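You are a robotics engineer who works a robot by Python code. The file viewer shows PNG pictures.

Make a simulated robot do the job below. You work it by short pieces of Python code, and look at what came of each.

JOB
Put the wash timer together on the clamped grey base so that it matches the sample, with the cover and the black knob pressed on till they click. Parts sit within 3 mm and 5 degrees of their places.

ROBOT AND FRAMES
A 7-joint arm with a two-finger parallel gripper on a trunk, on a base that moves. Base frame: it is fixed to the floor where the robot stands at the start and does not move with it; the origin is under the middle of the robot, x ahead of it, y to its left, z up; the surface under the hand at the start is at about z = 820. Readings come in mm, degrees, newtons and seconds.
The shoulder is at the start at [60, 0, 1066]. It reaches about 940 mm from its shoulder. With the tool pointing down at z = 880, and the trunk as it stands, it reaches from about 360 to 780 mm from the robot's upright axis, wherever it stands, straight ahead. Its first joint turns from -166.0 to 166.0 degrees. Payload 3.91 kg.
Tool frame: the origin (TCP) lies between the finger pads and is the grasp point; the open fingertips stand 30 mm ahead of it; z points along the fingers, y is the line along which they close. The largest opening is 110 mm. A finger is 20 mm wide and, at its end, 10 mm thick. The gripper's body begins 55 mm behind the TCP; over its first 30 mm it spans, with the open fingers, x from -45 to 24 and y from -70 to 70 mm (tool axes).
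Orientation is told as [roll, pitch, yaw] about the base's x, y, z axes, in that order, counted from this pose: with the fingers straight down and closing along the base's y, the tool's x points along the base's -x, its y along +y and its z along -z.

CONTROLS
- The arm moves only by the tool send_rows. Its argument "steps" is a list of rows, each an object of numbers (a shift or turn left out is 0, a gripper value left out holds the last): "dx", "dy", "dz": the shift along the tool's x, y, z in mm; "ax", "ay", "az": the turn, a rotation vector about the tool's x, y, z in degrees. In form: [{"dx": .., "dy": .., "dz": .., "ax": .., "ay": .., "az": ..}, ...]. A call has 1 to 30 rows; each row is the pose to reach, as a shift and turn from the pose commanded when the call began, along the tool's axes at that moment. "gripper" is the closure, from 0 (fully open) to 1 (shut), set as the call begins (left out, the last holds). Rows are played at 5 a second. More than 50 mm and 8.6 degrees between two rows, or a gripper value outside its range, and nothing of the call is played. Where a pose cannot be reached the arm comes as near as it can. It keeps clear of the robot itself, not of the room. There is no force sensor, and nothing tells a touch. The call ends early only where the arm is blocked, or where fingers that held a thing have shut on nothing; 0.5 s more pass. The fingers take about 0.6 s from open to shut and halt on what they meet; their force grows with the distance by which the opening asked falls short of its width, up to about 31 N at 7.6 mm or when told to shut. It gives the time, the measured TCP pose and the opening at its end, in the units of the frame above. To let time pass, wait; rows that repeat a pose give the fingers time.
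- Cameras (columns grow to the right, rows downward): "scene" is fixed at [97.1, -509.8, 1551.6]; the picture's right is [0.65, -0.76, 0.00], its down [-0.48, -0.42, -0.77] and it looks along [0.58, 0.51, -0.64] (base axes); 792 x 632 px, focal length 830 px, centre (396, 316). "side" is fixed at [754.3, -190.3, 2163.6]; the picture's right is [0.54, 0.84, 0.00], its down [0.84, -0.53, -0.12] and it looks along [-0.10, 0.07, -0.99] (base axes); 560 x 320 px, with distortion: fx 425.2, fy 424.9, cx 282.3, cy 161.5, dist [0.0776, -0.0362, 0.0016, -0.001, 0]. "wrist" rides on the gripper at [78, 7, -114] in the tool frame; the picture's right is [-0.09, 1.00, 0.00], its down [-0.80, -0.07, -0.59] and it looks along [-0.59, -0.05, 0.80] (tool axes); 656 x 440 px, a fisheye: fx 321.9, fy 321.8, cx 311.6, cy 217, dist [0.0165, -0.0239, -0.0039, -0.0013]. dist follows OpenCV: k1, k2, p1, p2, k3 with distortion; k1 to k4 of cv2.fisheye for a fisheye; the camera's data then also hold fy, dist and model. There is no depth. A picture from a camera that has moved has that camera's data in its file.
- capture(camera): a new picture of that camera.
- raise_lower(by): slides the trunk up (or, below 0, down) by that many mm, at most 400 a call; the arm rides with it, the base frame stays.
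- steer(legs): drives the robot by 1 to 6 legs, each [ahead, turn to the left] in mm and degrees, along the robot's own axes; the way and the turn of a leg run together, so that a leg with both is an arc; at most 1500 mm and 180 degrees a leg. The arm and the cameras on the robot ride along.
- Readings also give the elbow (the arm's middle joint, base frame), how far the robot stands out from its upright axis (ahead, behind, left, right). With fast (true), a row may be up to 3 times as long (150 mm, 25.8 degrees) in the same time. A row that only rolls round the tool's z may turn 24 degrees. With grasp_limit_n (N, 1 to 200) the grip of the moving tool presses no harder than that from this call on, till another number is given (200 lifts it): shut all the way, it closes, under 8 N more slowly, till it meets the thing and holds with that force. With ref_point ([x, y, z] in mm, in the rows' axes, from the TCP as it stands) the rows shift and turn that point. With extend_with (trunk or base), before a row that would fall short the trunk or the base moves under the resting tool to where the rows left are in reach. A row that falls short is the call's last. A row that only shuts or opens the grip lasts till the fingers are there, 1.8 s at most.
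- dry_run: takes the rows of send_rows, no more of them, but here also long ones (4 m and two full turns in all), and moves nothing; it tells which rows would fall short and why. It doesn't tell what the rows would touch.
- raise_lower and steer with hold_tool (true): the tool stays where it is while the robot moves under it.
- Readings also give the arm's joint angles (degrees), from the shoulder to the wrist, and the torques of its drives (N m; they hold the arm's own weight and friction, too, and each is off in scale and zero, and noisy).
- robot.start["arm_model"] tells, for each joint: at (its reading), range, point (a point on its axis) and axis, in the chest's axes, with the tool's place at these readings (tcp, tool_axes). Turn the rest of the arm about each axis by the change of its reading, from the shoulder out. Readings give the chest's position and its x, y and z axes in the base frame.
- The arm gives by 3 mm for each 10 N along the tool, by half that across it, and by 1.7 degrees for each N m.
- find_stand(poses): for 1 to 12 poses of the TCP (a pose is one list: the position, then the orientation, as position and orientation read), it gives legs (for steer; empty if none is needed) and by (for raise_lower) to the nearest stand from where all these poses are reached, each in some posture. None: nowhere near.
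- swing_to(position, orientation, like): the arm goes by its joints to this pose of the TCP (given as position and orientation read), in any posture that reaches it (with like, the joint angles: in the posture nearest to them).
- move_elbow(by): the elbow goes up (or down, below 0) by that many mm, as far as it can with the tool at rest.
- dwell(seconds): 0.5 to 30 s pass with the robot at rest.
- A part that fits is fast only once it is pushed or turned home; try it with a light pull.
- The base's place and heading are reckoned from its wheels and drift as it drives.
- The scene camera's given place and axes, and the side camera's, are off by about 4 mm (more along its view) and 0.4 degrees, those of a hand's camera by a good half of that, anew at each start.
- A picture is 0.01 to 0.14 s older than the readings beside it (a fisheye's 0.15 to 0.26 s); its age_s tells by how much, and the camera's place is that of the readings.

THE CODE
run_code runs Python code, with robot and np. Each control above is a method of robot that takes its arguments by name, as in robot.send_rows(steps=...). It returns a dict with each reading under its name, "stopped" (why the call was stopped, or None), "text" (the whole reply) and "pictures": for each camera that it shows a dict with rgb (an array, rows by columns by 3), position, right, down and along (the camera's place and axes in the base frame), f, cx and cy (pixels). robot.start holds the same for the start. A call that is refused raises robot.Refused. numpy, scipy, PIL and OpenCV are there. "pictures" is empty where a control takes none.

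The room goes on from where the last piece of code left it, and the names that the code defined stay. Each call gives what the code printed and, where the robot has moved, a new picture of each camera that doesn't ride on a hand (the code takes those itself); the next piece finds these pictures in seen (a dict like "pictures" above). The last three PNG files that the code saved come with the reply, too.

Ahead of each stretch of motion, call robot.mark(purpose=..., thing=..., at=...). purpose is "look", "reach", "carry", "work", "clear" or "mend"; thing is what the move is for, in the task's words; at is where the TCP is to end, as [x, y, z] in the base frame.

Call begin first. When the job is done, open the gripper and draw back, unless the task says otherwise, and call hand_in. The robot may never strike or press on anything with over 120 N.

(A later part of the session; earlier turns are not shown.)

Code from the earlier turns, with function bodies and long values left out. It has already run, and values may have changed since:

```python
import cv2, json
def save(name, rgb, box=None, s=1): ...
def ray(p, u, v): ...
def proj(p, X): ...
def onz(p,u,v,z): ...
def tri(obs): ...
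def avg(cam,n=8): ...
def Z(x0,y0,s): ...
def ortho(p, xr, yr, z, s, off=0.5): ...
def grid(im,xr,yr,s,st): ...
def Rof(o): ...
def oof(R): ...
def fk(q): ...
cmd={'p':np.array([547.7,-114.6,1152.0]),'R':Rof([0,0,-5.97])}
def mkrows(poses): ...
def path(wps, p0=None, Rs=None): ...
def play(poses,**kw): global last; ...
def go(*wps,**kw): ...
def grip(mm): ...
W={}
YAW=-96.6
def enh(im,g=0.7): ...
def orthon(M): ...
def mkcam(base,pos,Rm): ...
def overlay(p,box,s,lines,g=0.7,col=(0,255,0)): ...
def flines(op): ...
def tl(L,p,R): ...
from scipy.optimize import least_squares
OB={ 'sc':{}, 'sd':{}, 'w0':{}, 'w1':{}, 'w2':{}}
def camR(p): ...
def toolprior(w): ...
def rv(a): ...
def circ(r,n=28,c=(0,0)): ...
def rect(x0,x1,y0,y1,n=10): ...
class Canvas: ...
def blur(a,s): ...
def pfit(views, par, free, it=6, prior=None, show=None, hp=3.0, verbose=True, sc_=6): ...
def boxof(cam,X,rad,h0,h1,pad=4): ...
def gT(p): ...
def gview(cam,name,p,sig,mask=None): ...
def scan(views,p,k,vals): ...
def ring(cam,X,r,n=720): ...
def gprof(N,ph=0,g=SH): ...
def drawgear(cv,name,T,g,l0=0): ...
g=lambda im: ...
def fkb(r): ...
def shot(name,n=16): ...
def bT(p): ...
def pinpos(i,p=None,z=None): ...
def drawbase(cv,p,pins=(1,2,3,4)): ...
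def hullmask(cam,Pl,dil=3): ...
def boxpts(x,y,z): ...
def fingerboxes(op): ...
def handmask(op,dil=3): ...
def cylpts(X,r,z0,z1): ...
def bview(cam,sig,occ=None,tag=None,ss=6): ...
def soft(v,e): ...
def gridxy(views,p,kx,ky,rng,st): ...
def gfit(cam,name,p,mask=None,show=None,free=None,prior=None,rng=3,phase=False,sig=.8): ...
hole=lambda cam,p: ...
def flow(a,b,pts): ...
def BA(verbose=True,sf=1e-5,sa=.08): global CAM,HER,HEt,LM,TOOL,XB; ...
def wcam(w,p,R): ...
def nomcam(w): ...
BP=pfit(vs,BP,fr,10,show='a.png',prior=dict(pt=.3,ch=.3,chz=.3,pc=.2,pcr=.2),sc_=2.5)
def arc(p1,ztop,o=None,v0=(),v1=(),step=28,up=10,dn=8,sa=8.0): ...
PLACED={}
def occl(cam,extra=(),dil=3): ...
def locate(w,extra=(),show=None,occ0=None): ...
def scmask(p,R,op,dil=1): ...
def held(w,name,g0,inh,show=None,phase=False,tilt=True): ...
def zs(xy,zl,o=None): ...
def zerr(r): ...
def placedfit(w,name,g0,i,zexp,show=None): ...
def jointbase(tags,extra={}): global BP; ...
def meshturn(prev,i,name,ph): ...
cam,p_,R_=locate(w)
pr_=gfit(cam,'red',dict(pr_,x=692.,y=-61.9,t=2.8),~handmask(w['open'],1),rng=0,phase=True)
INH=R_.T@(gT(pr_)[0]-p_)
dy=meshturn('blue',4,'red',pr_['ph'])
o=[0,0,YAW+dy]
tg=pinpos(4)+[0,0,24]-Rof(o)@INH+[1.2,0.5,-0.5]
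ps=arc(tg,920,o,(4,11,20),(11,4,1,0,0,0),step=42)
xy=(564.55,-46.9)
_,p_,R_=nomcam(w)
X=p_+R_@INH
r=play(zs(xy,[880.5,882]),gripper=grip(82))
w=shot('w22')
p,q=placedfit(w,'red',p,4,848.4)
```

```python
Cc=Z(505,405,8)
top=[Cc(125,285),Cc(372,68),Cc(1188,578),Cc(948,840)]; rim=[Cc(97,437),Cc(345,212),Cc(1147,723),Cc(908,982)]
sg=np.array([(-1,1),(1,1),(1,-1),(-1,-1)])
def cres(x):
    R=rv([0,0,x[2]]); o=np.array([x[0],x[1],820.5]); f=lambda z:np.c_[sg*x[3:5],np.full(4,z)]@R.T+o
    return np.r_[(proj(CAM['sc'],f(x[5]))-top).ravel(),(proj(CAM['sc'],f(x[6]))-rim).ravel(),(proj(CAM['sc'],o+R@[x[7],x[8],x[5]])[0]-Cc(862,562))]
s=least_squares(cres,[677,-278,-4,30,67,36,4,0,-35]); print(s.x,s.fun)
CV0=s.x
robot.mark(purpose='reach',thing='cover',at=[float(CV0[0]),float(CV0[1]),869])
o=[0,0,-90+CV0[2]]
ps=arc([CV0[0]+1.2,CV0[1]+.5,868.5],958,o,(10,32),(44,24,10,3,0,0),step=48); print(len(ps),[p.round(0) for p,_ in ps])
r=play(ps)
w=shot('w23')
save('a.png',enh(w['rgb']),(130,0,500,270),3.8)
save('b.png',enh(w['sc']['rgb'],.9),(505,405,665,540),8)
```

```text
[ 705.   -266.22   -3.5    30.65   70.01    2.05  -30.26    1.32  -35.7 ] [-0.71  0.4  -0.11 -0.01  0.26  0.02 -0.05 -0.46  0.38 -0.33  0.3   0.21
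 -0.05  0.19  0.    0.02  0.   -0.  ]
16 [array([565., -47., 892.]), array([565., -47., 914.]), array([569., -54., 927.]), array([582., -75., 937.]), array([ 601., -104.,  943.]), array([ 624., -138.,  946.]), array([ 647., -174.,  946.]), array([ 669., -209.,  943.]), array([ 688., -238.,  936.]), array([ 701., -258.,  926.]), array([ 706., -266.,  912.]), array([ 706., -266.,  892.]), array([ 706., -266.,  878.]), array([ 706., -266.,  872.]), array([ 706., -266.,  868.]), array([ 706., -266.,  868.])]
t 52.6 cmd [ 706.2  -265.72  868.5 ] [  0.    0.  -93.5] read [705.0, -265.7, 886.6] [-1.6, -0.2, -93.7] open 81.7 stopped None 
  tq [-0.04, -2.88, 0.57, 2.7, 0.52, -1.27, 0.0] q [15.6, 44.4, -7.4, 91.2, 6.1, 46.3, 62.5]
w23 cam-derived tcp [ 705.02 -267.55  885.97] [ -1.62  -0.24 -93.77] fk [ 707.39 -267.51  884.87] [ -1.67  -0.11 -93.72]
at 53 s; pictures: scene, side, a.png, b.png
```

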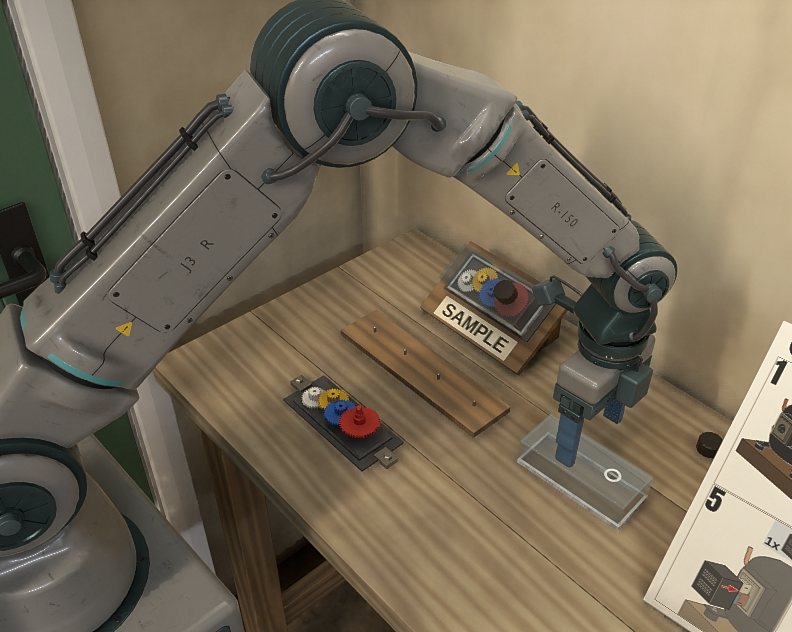

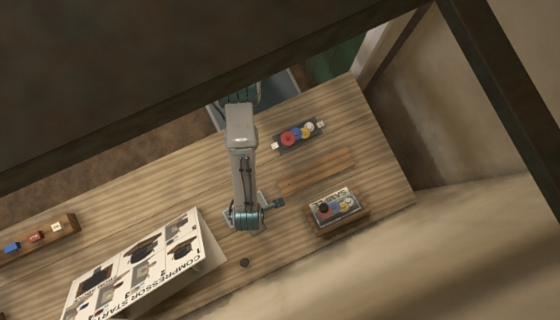

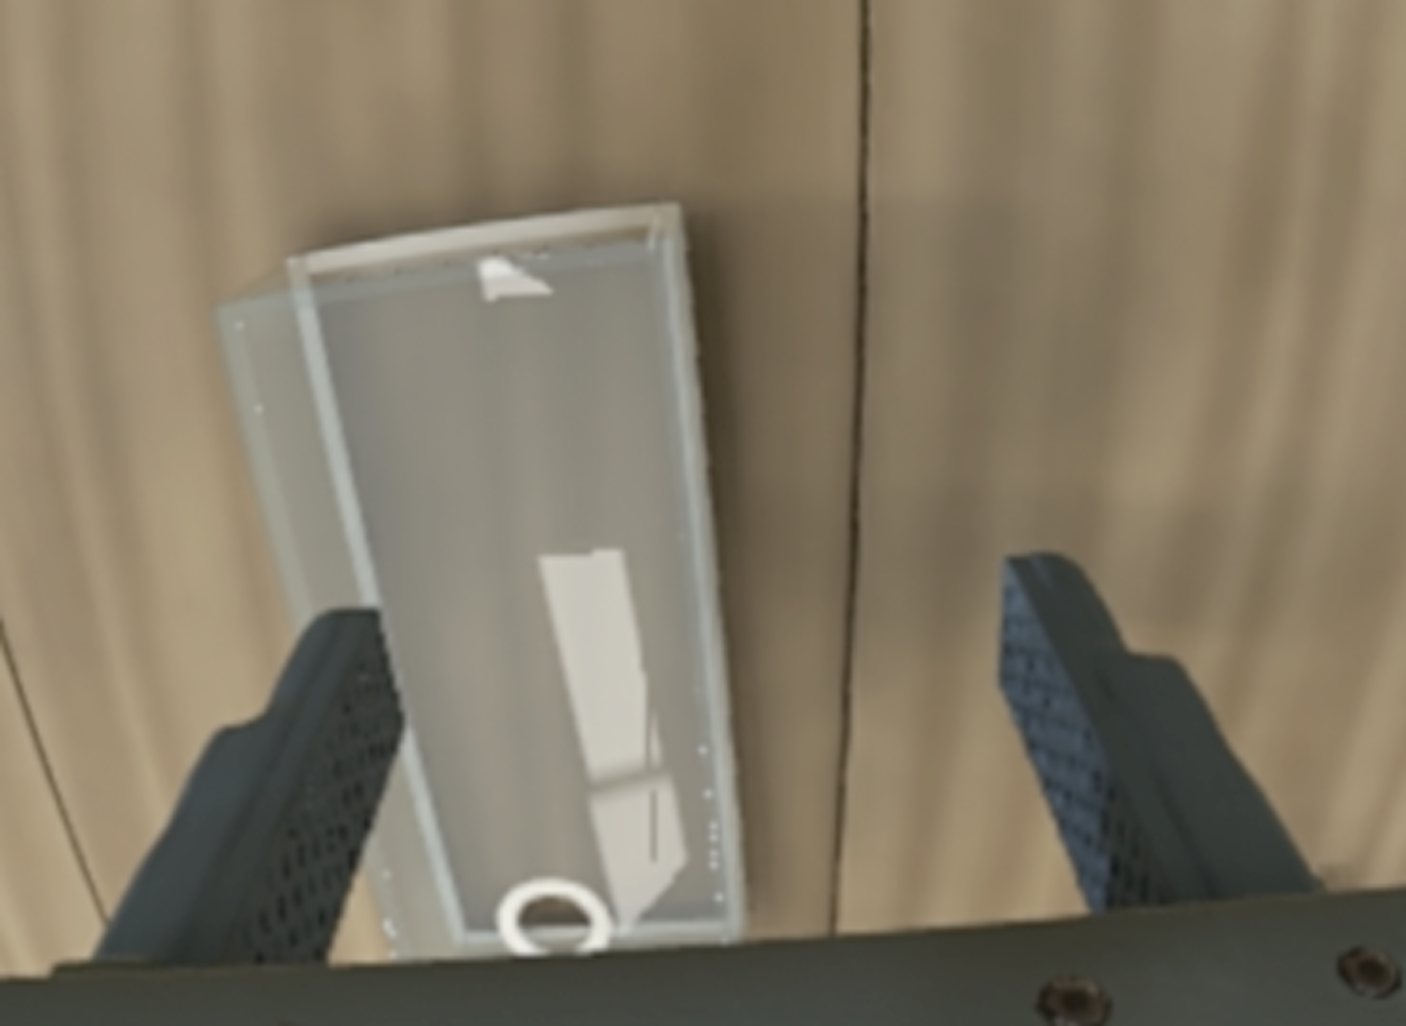

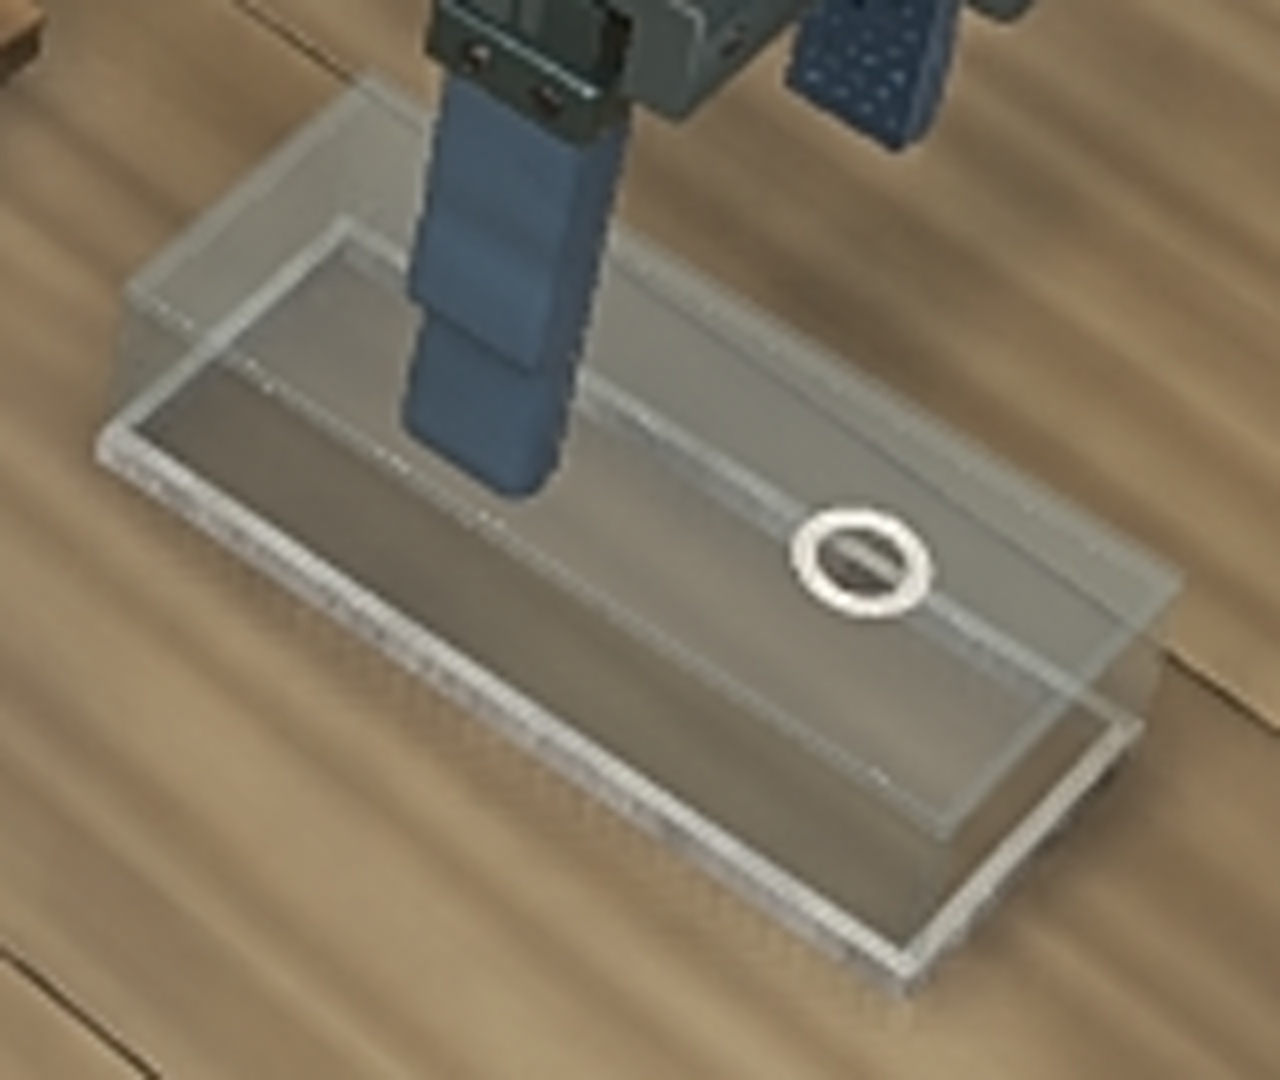

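```python
cam,p_,R_=nomcam(w); print(p_, 'fingertip',p_+R_@[0,-43,30])
Cw=Z(130,0,3.8)
def cres(x):
    R=rv([0,0,x[2]]); o=np.array([x[0],x[1],820.5]); f=lambda z:np.c_[sg*x[3:5],np.full(4,z)]@R.T+o; H=o+R@[x[7],x[8],x[5]]
    c=mkcam(cam,cam['position']+x[9:12],camR(cam))
    return np.r_[(proj(CAM['sc'],f(x[5]))-top).ravel(),(proj(CAM['sc'],f(x[6]))-rim).ravel(),(proj(CAM['sc'],H)[0]-Cc(862,562)),
      (proj(c,f(x[6])[:2])-[Cw(289,260),Cw(678,204)]).ravel(),(proj(c,f(x[5])[:1])-[Cw(215,305)]).ravel(),proj(c,H)[0]-Cw(554,922),x[9:12]*.6]
s=least_squares(cres,[677,-278,-4,30,67,36,4,0,-35,0,0,0]); print(s.x,s.fun); CV0=s.x
```

```text
[ 705.8  -266.92  885.81] fingertip [ 662.06 -264.16  857.04]
[ 677.26 -277.6    -3.61   28.7    66.88   35.47    4.71    0.15  -34.9
   -0.22    0.91    0.29] [-0.41 -0.06 -0.32  0.1   0.03  0.37  0.18 -0.77  0.69 -0.84  0.1   0.28
 -0.26  0.5   0.24 -0.33  0.06  0.97  0.25 -0.42  0.47  0.17 -0.98  0.46
  0.28 -0.51 -0.13  0.55  0.18]
at 53 s; pictures: none, as the robot has not moved
```

```python
robot.mark(purpose='mend',thing='cover',at=[677,-278,869])
o=[0,0,-93.6]; Rr=Rof(o)
r=play([(np.array(q_,float),Rr) for q_ in [(706.2,-265.7,884),(706,-265.8,896),(698,-269,900),(684,-275,900),(678.6,-277.6,897)]])
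e=(np.array(r['position'])+fkb(r)[0])/2-cmd['p']; print(e)
assert abs(e[0]+1)<4 and abs(e[1])<4 and abs(e[2])<3 and abs(r['orientation'][0])<.7
r=play(zs((678.6,-277.6),[886,876,870.5,868.5,868.5]))
w=shot('w24')
save('a.png',enh(w['rgb']),(130,0,500,270),3.8)
save('b.png',enh(w['sc']['rgb'],.9),(505,405,665,540),8)
```

```text
t 54.0 cmd [ 678.6 -277.6  897. ] [  0.    0.  -93.6] read [677.1, -277.4, 898.7] [0.0, 0.1, -93.7] open 82.1 stopped None 
  tq [-0.43, -19.84, -0.94, -5.48, 0.06, 0.13, 0.03] q [18.3, 39.9, -7.0, 97.4, 6.8, 43.2, 59.0]
[-1.28  0.41  1.66]
t 55.2 cmd [ 678.6 -277.6  868.5] [  0.    0.  -93.6] read [676.5, -277.4, 868.7] [-0.1, 0.1, -93.7] open 82.1 stopped None 
  tq [0.43, -20.46, -0.73, -4.78, 0.12, -0.1, -0.04] q [18.5, 43.0, -6.8, 97.6, 7.3, 40.0, 58.5]
w24 cam-derived tcp [ 676.79 -279.13  869.22] [ -0.05   0.13 -93.7 ] fk [ 677.18 -277.8   868.62] [ -0.13   0.13 -93.58]
at 55 s; pictures: scene, side, a.png, b.png
```

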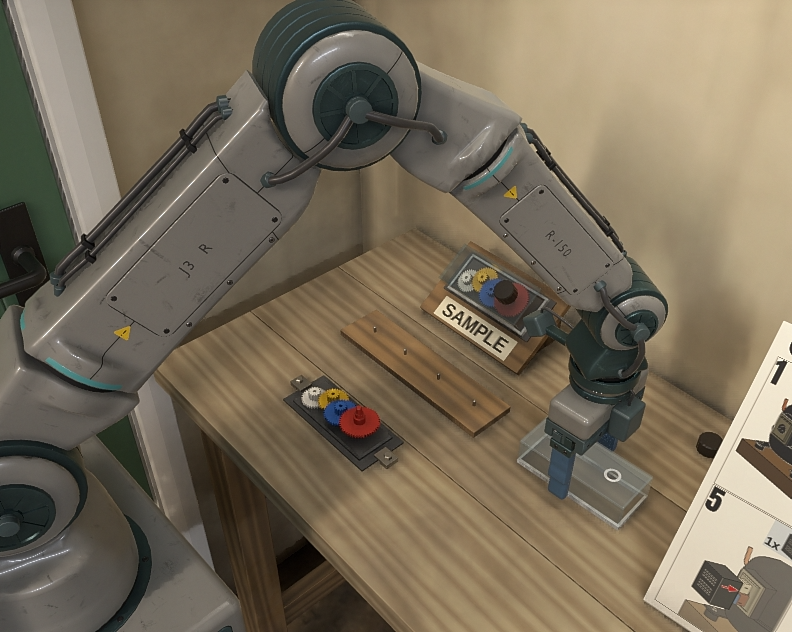

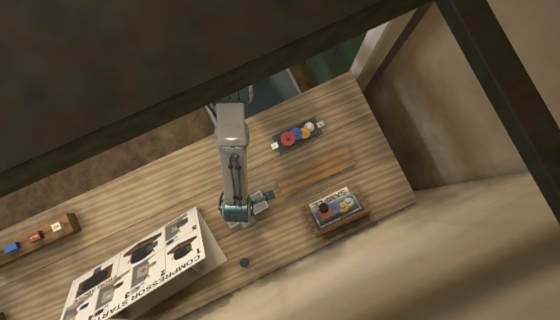

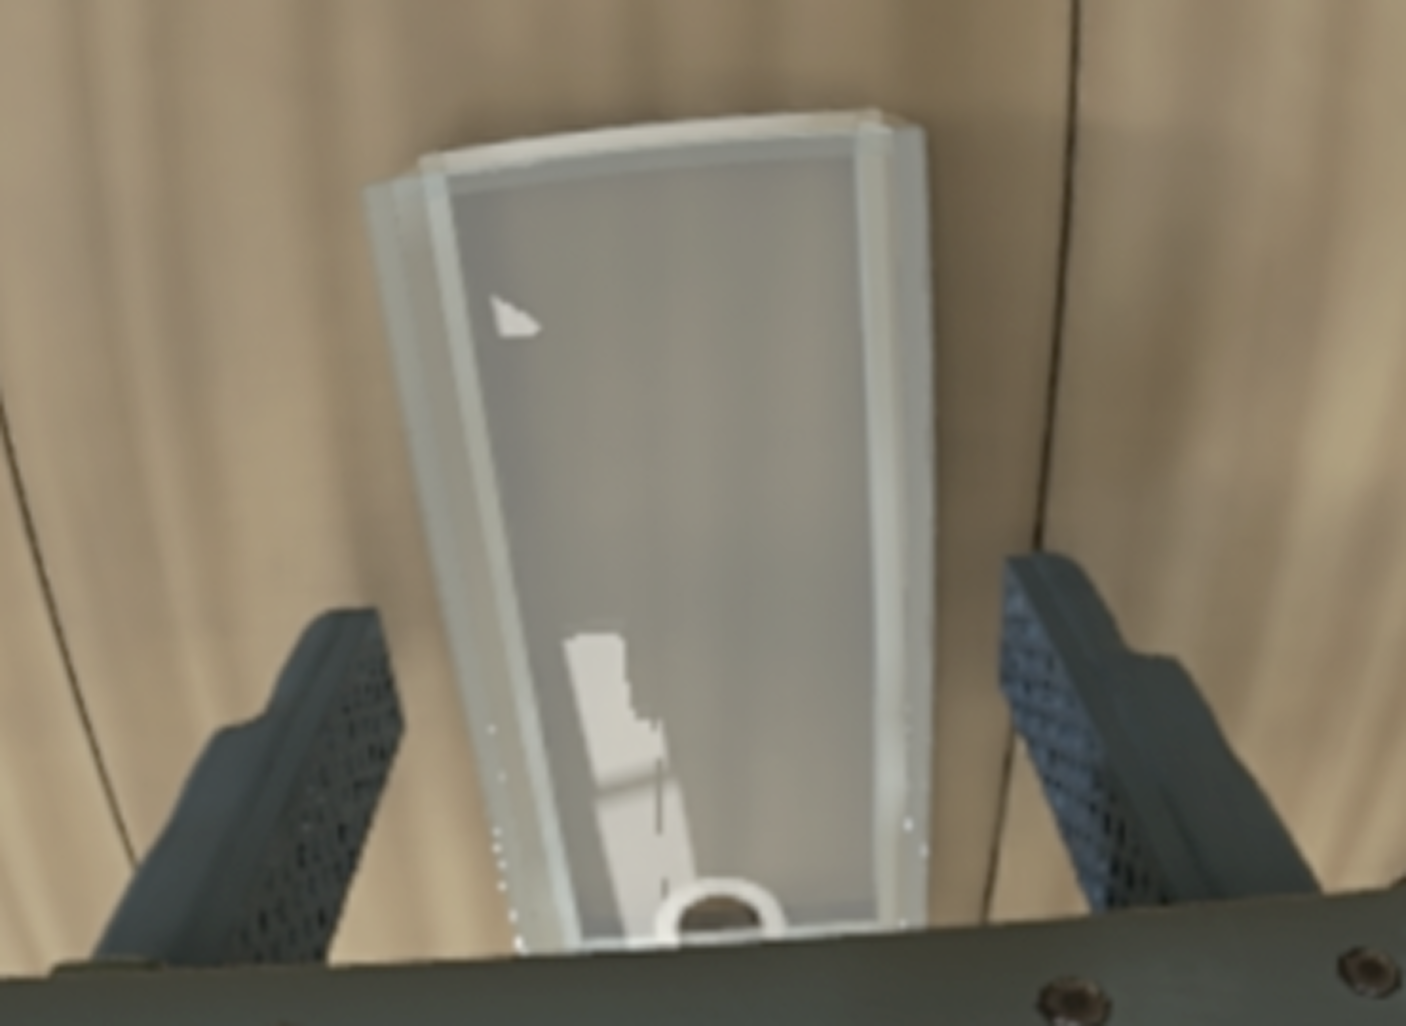

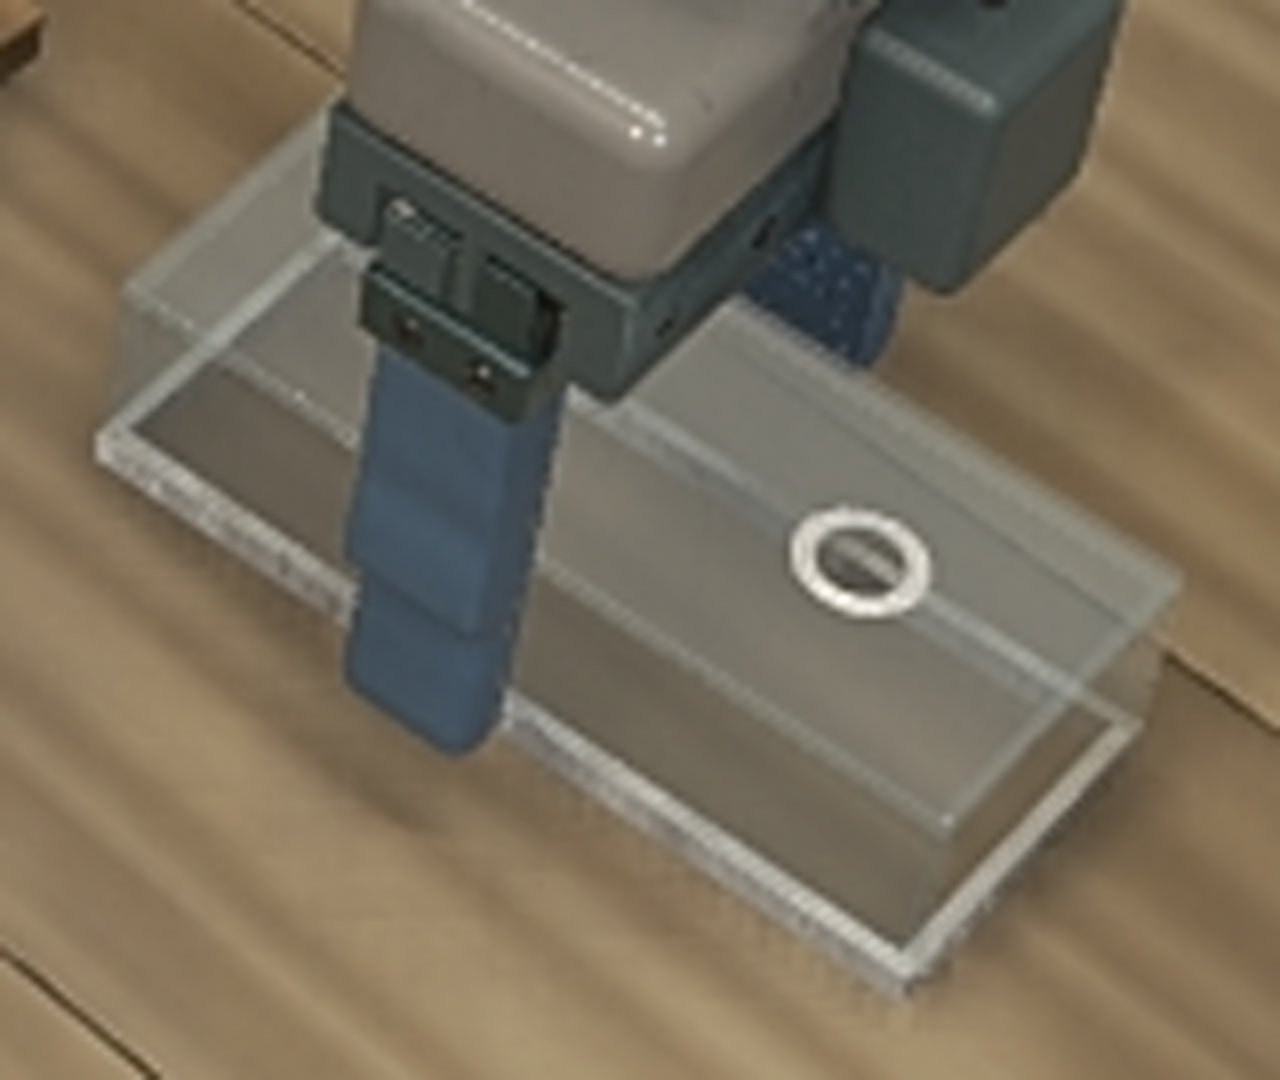

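```python
robot.mark(purpose='reach',thing='cover',at=[677,-278,869])
r=play([(cmd['p'],cmd['R'])],gripper=1.0,grasp_limit_n=30)
w=shot('w25')
def drawcover(cv,p):
    T=gT(p); out=rect(-p['a'],p['a'],-p['b'],p['b'],12); t=p['wt']; inn=rect(-p['a']+t,p['a']-t,-p['b']+t,p['b']-t,12); L=np.zeros_like(cv.L)
    cv.L[:]=0; cv.prism(out,0,p['H'],T,1,2); cv.face(inn,p['H'],T,3); L+=cv.L
    e=p['e']; o2=rect(-p['a']-e,p['a']+e,-p['b']-e,p['b']+e,12); i2=rect(-p['a']+t+e,p['a']-t-e,-p['b']+t+e,p['b']-t-e,12)
    cv.L[:]=0; cv.prism(o2,0,p['hr'],T,4,None); cv.prism(i2[::-1],0,p['hr'],T,8,None)
    cv2.fillPoly(cv.L,[cv.px(o2,p['hr'],T),cv.px(i2,p['hr'],T)],12,8,4); L+=cv.L
    cv.L=L; cv.face(circ(p['ro'],28,(p['hx'],p['hy'])),p['H']+p['rz'],T,20); cv.face(circ(p['ri'],28,(p['hx'],p['hy'])),p['H']+p['rz'],T,21)
def cview(cam,p,sig,occ=None,tag=None):
    T=gT(p); P=np.r_[np.c_[rect(-30,30,-68,68),np.zeros(40)],np.c_[rect(-30,30,-68,68),np.full(40,36)]]@T[1].T+T[0]
    m=hullmask(cam,[P],5)
    if occ is not None: m&=~occ
    ys,xs=np.nonzero(m); box=(xs.min(),ys.min(),xs.max()+1,ys.max()+1)
    def draw(p):
        c=cam if not tag else mkcam(cam,cam['position']+[p.get(tag+k,0) for k in('_x','_y','_z')],camR(cam))
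        cv=Canvas(c,box,6); drawcover(cv,p); return cv
    return dict(rgb=cam['rgb'],box=box,sig=sig,draw=draw,mask=lambda cv:m[box[1]:box[3],box[0]:box[2]],keys=lambda k:(k[-2:-1]!='_') or (tag is not None and k[:-2]==tag))
CP=dict(x=CV0[0],y=CV0[1],z=820.7,ph=CV0[2],a=29,b=66.8,H=35.5,hr=4.2,wt=2.4,e=0.1,hx=0,hy=-34.9,ro=9.5,ri=6,rz=.2,m_x=0,m_y=0,m_z=0,n_x=0,n_y=0,n_z=0)
vs=[cview(CAM['sc'],CP,.35),cview(nomcam(W['w23'])[0],CP,.8,handmask(82),'m'),cview(nomcam(W['w24'])[0],CP,.8,handmask(82),'n')]
CP=pfit([soft(v,1.2) for v in vs],CP,dict(x=.2,y=.2,ph=.15,m_x=.2,m_y=.2,n_x=.2,n_y=.2),4)
fr={k:.2 for k in CP if k not in('rms','z','rz')}
CP=pfit(vs,CP,fr,10,show='a.png',prior={k:(0,.08) for k in fr if '_' in k},sc_=2.3); CP.pop('rms')
```

```text
t 56.2 cmd [ 678.6 -277.6  868.5] [  0.    0.  -93.6] read [676.5, -277.4, 868.6] [-0.1, 0.1, -93.6] open 57.8 stopped None 
  tq [0.54, -20.68, -0.48, -5.17, 0.19, 0.18, -0.04] q [18.5, 43.0, -6.8, 97.6, 7.4, 40.0, 58.5]
w25 cam-derived tcp [ 676.83 -279.12  869.11] [ -0.04   0.14 -93.69] fk [ 677.31 -277.61  868.62] [ -0.09   0.18 -93.65]
rms [3.42, 4.87, 3.91] x=677.68(0.02,0.08) y=-277.10(0.02,0.05) ph=-3.48(0.01,0.03) m_x=0.33(0.03,0.06) m_y=1.18(0.03,0.20) n_x=0.64(0.03,0.08) n_y=0.89(0.03,0.15)
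rms [6.9, 6.26, 4.87] x=677.00(0.03,0.00) y=-277.57(0.02,0.01) ph=-3.52(0.01,-0.00) a=28.57(0.01,-0.01) b=66.55(0.02,-0.02) H=36.45(0.04,-0.01) hr=4.73(0.04,-0.02) wt=2.42(0.02,-0.02) e=0.34(0.01,0.01) hx=0.30(0.02,0.01) hy=-34.72(0.03,-0.01) ro=8.91(0.02,-0.01) ri=5.88(0.02,-0.00) m_x=-0.39(0.04,0.01) m_y=0.37(0.03,-0.00) m_z=-0.01(0.05,-0.00) n_x=-0.14(0.03,0.00) n_y=0.45(0.03,-0.01) n_z=0.09(0.05,-0.02)
at 56 s; pictures: scene, side, a.png
```

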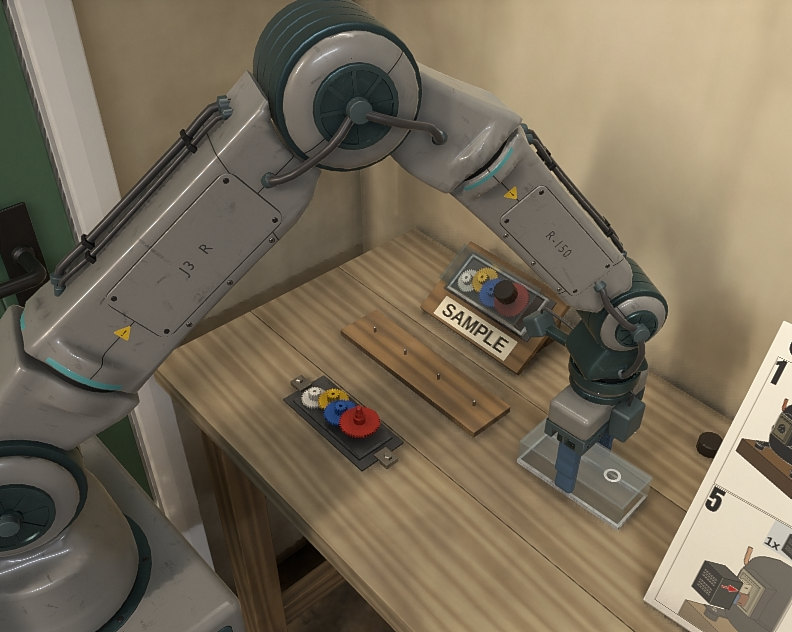

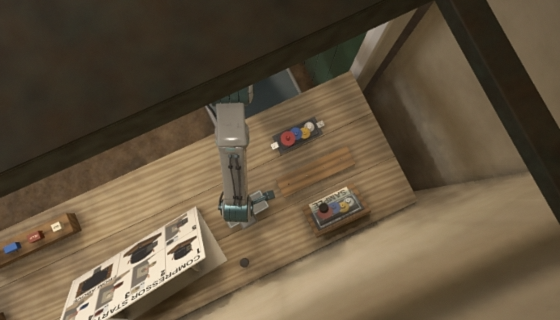

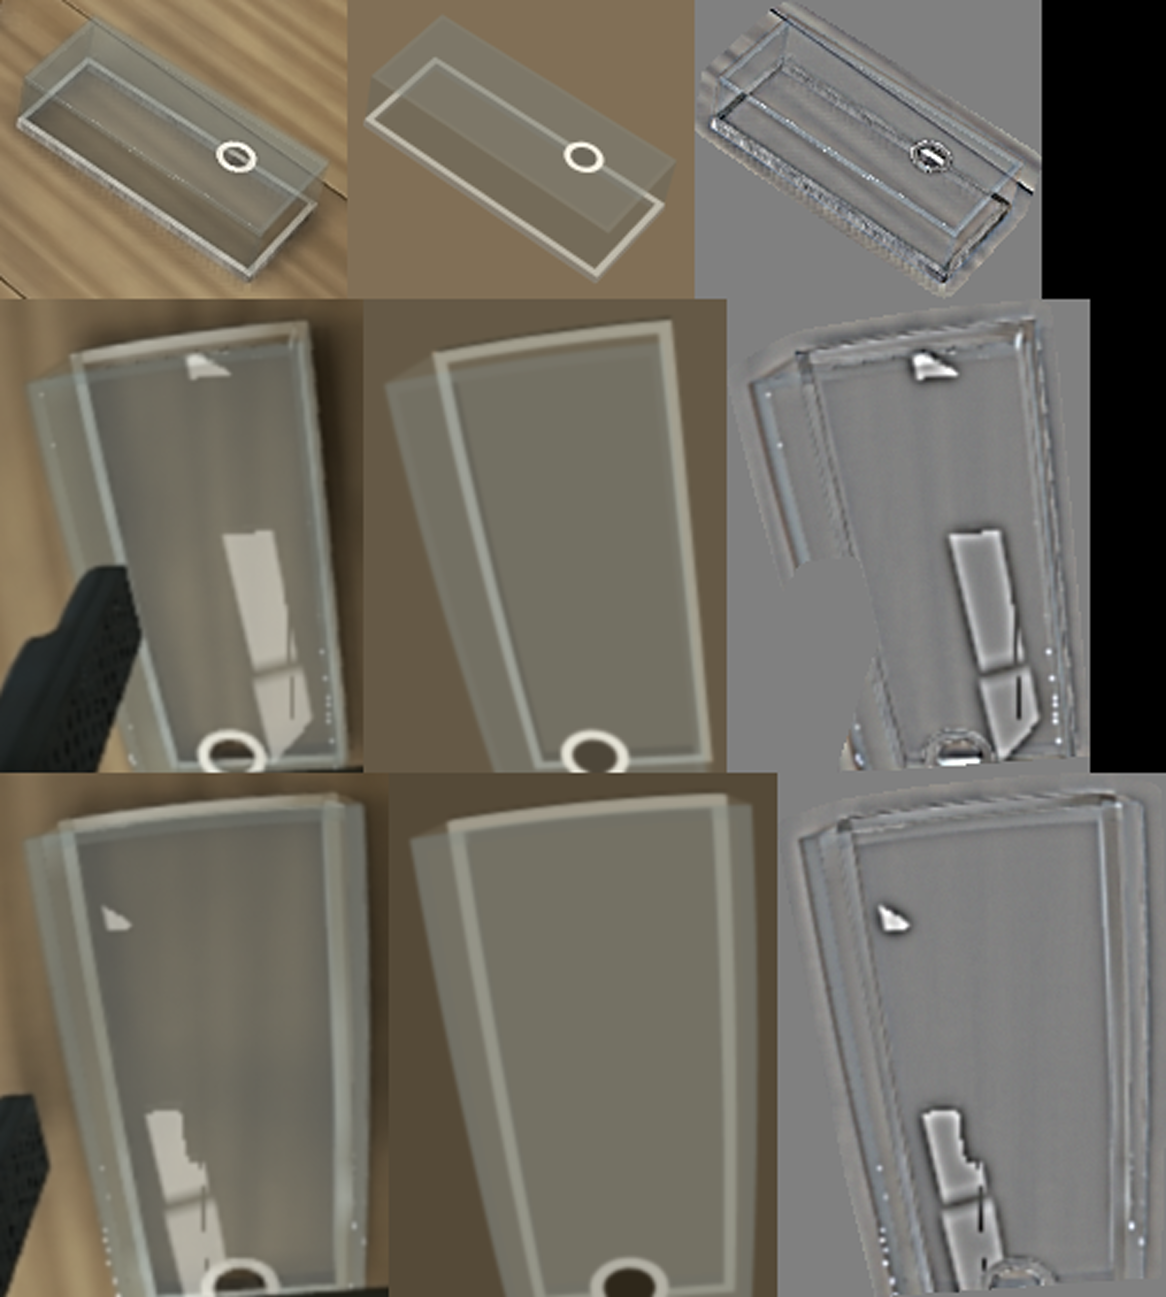

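```python
cam,p_,R_=nomcam(w); cs=dict(CAM['sc'],rgb=w['sc']['rgb'])
vs=[cview(cs,CP,.35,scmask(p_,R_,58,2)),cview(cam,CP,.8,handmask(58),'n')]
c1=pfit(vs,CP,dict(x=.2,y=.2,ph=.15,n_x=.2,n_y=.2),8); c1.pop('rms')
p_=p_+[c1['n_x'],c1['n_y'],c1['n_z']]; INH=R_.T@(gT(c1)[0]-p_); dph=c1['ph']-oof(R_)[2]; print(INH,dph)
assert np.abs(INH[:2]).max()<2.5 and abs(INH[2]-48)<2 and abs(dph-90)<1
o=[0,0,BP['byaw']-dph]; tg=np.array([BP['bx'],BP['by'],853.5])-Rof(o)@INH+[1.3,0.5,-0.7]; print(tg,o)
assert np.linalg.norm(tg-[568.6,-13.5,901])<4
robot.mark(purpose='carry',thing='cover',at=[567,-14,871])
ps=arc(tg,958,o,(5,18,36),(33,18,7,1.5,0,0,0),step=46); print(len(ps))
r=play(ps)
w=shot('w26')
save('a.png',enh(w['rgb']),(170,0,460,270),3.8)
save('b.png',enh(w['sc']['rgb'],.8),(270,325,415,480),7)
```

```text
rms [7.51, 5.03] x=676.36(0.02,0.00) y=-277.29(0.03,-0.00) ph=-3.49(0.01,-0.00) n_x=-0.48(0.03,-0.00) n_y=0.71(0.03,-0.00)
[-0.08 -0.01 48.16] 90.19456712714329
[568.65 -13.22 900.96] [0, 0, np.float64(-97.41725543650648)]
19
t 60.2 cmd [568.65 -13.22 900.96] [  0.     0.   -97.42] read [566.8, -12.2, 901.3] [0.0, -0.2, -97.4] open 57.8 stopped None 
  tq [0.26, -13.48, -0.09, -3.83, 0.13, -0.01, -0.03] q [-10.3, 21.6, -4.5, 133.0, 3.5, 25.5, 94.5]
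w26 cam-derived tcp [565.87 -13.32 900.23] [ -0.13  -0.15 -97.48] fk [567.96 -12.66 900.85] [  0.02  -0.14 -97.52]
at 60 s; pictures: scene, side, a.png, b.png
```

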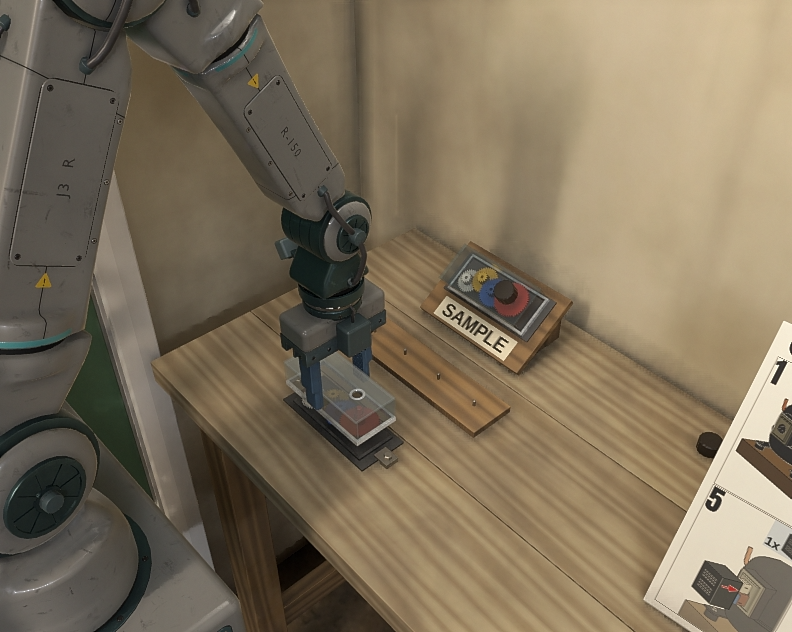

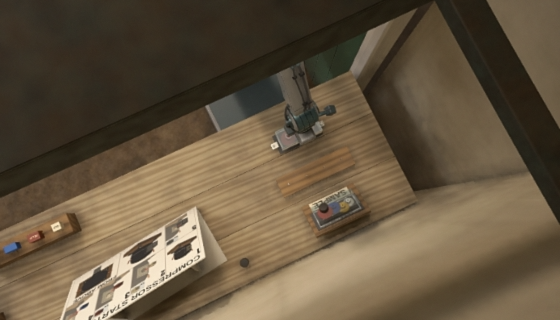

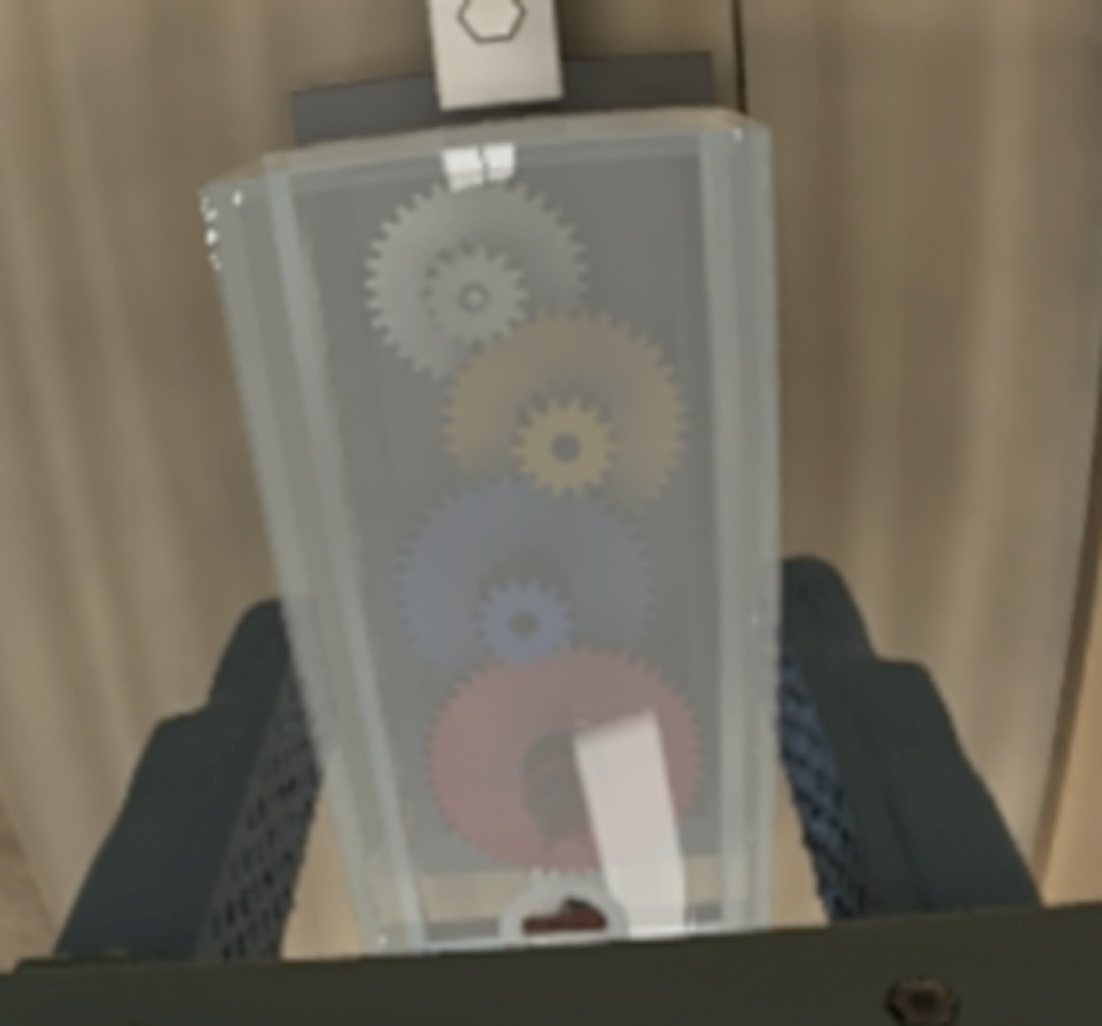

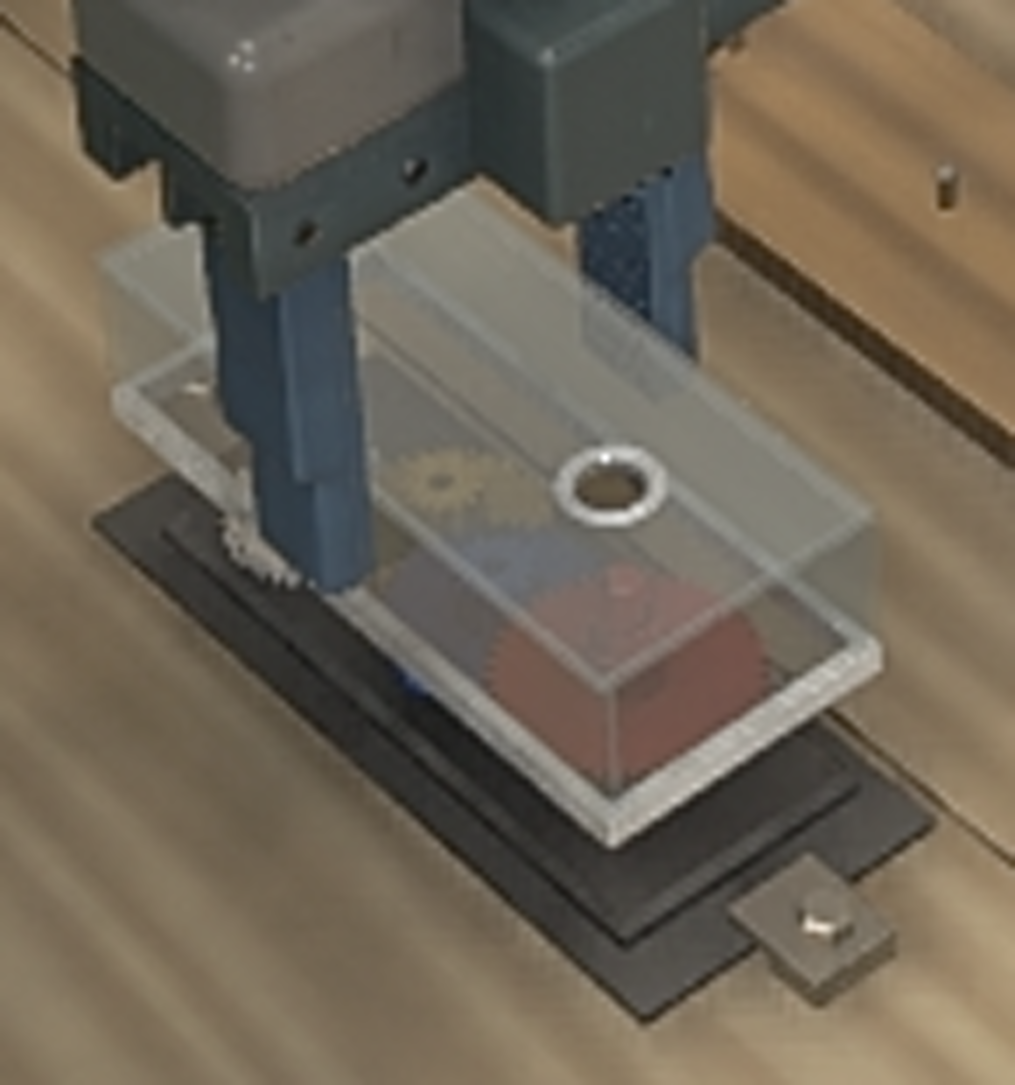

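```python
def covpts(p):
    T=gT(p); return np.r_[np.c_[rect(-29.5,29.5,-67.5,67.5),np.zeros(40)],np.c_[rect(-29.5,29.5,-67.5,67.5),np.full(40,36.5)]]@T[1].T+T[0]
def covfit(w,show=None,z=None):
    _,p_,R_=nomcam(w); X=p_+R_@INH; c=dict(CP,x=X[0],y=X[1],z=X[2] if z is None else z,ph=oof(R_)[2]+dph,tx=0,ty=0)
    cam,p_,R_=locate(w,[covpts(c)]); X=p_+R_@INH; c.update(x=X[0],y=X[1],z=X[2] if z is None else z); print('by hand pose',X,oof(R_)[2]+dph)
    cs=dict(CAM['sc'],rgb=w['sc']['rgb']); vs=[cview(cs,c,.35,scmask(p_,R_,w['open'],2)),cview(cam,c,.8,handmask(w['open']))]
    print('scene',end=' '); pfit(vs[:1],c,dict(x=.2,y=.2,ph=.15),8)
    print('wrist',end=' '); pfit(vs[1:],c,dict(x=.2,y=.2,ph=.15),8)
    print('both',end=' '); c=pfit(vs,c,dict(x=.2,y=.2,z=.2,ph=.15,tx=.2,ty=.3),12,show=show,sc_=2.5); c.pop('rms')
    print('in tool',R_.T@(gT(c)[0]-p_),'target',BP['bx'],BP['by'],BP['bz'],BP['byaw'])
    return c
c=covfit(w,'a.png')
```

```text
rms [4.14] k_x=0.53(0.03,-0.05) k_y=0.77(0.04,-0.02) k_z=0.23(0.08,-0.03) k_a=-0.01(0.01,0.00) k_b=0.01(0.01,-0.01) k_c=0.01(0.02,0.01)
tool [567.39 -11.98 901.04] [ -0.15  -0.16 -97.47] minus cmd [-1.26  1.24  0.07]
by hand pose [567.23 -12.17 852.87] -7.272695623041173
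scene rms [9.13] x=567.73(0.03,-0.00) y=-11.73(0.04,0.02) ph=-7.06(0.03,0.00)
wrist rms [6.02] x=567.26(0.02,-0.00) y=-12.42(0.02,-0.00) ph=-7.31(0.03,-0.01)
both rms [9.25, 5.96] x=567.12(0.02,0.00) y=-12.43(0.02,-0.01) z=853.40(0.03,0.00) ph=-7.24(0.02,0.00) tx=-0.43(0.04,-0.01) ty=0.59(0.05,0.00)
in tool [-0.34 -0.09 47.64] target 567.3271526887886 -13.794235215349326 823.0653990248159 -7.22268830936319
at 60 s; pictures: a.png
```

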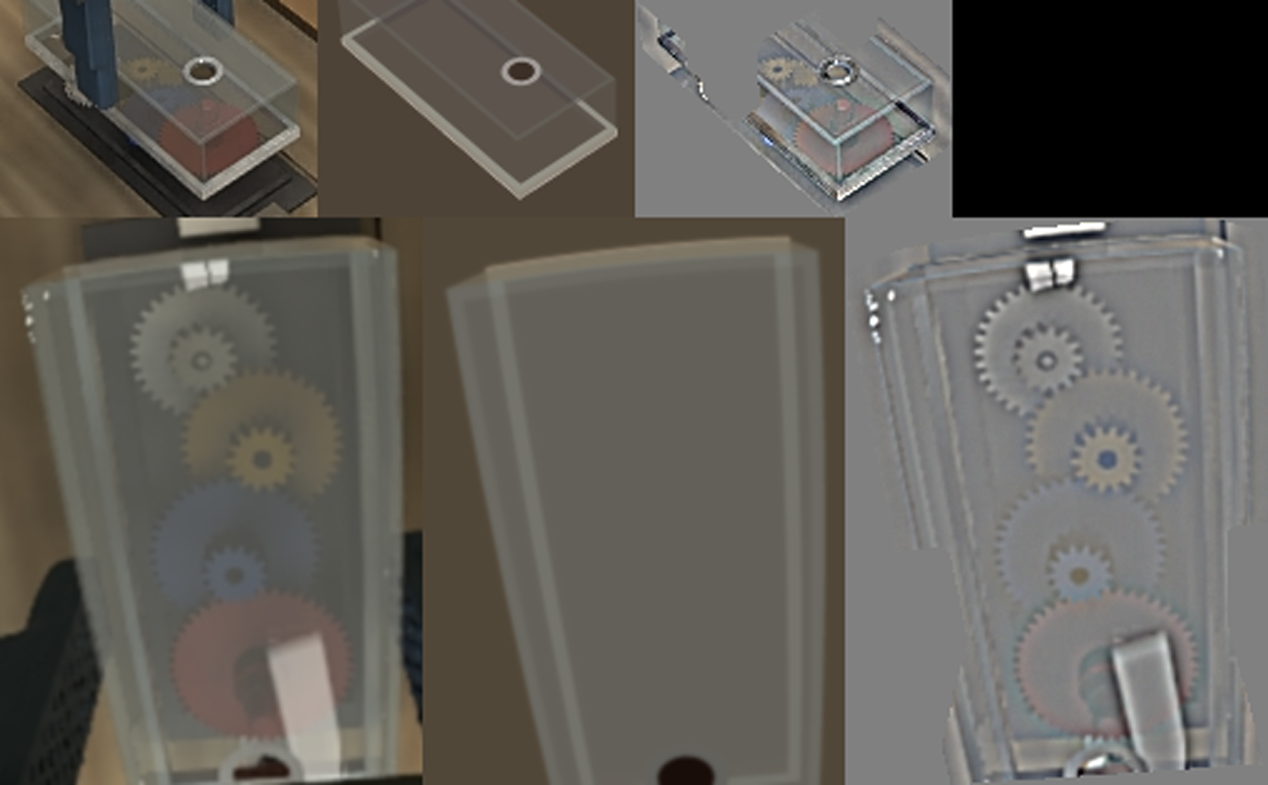

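```python
xy=(568.75,-14.1)
r=play(zs(xy,[897,891,885.5,881,878.3,877.5,877.5]))
w=shot('w27')
c=covfit(w)
save('a.png',enh(w['rgb']),(170,0,460,270),3.5)
save('b.png',enh(w['sc']['rgb'],.8),(270,335,415,480),7)
```

```text
t 61.6 cmd [568.75 -14.1  877.5 ] [  0.     0.   -97.42] read [567.5, -12.6, 878.4] [0.0, -0.2, -97.4] open 57.8 stopped None 
  tq [0.09, -14.81, -0.21, -3.34, 0.04, 0.12, -0.01] q [-9.7, 25.1, -4.0, 133.4, 4.2, 21.7, 93.5]
w27 cam-derived tcp [567.34 -15.52 878.64] [ -0.08  -0.24 -97.42] fk [567.21 -13.54 877.66] [ -0.08  -0.15 -97.31]
rms [3.67] k_x=-0.18(0.03,0.09) k_y=-0.40(0.03,0.00) k_z=0.19(0.09,-0.40) k_a=-0.01(0.01,-0.00) k_b=0.03(0.01,0.03) k_c=0.02(0.02,0.02)
tool [567.14 -14.31 878.44] [ -0.1   -0.25 -97.41] minus cmd [-1.61 -0.21  0.94]
by hand pose [567.   -14.58 830.28] -7.21221436210044
scene rms [10.2] x=567.43(0.03,0.01) y=-13.68(0.04,-0.01) ph=-7.13(0.04,-0.02)
wrist rms [5.45] x=566.93(0.02,-0.00) y=-14.77(0.02,-0.02) ph=-7.33(0.02,-0.00)
both rms [10.17, 5.42] x=566.88(0.02,-0.02) y=-14.44(0.02,-0.00) z=830.80(0.03,0.02) ph=-7.30(0.02,-0.01) tx=-0.47(0.04,0.01) ty=0.38(0.04,0.04)
in tool [ 0.05 -0.15 47.65] target 567.3271526887886 -13.794235215349326 823.0653990248159 -7.22268830936319
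at 62 s; pictures: scene, side, a.png, b.png
```

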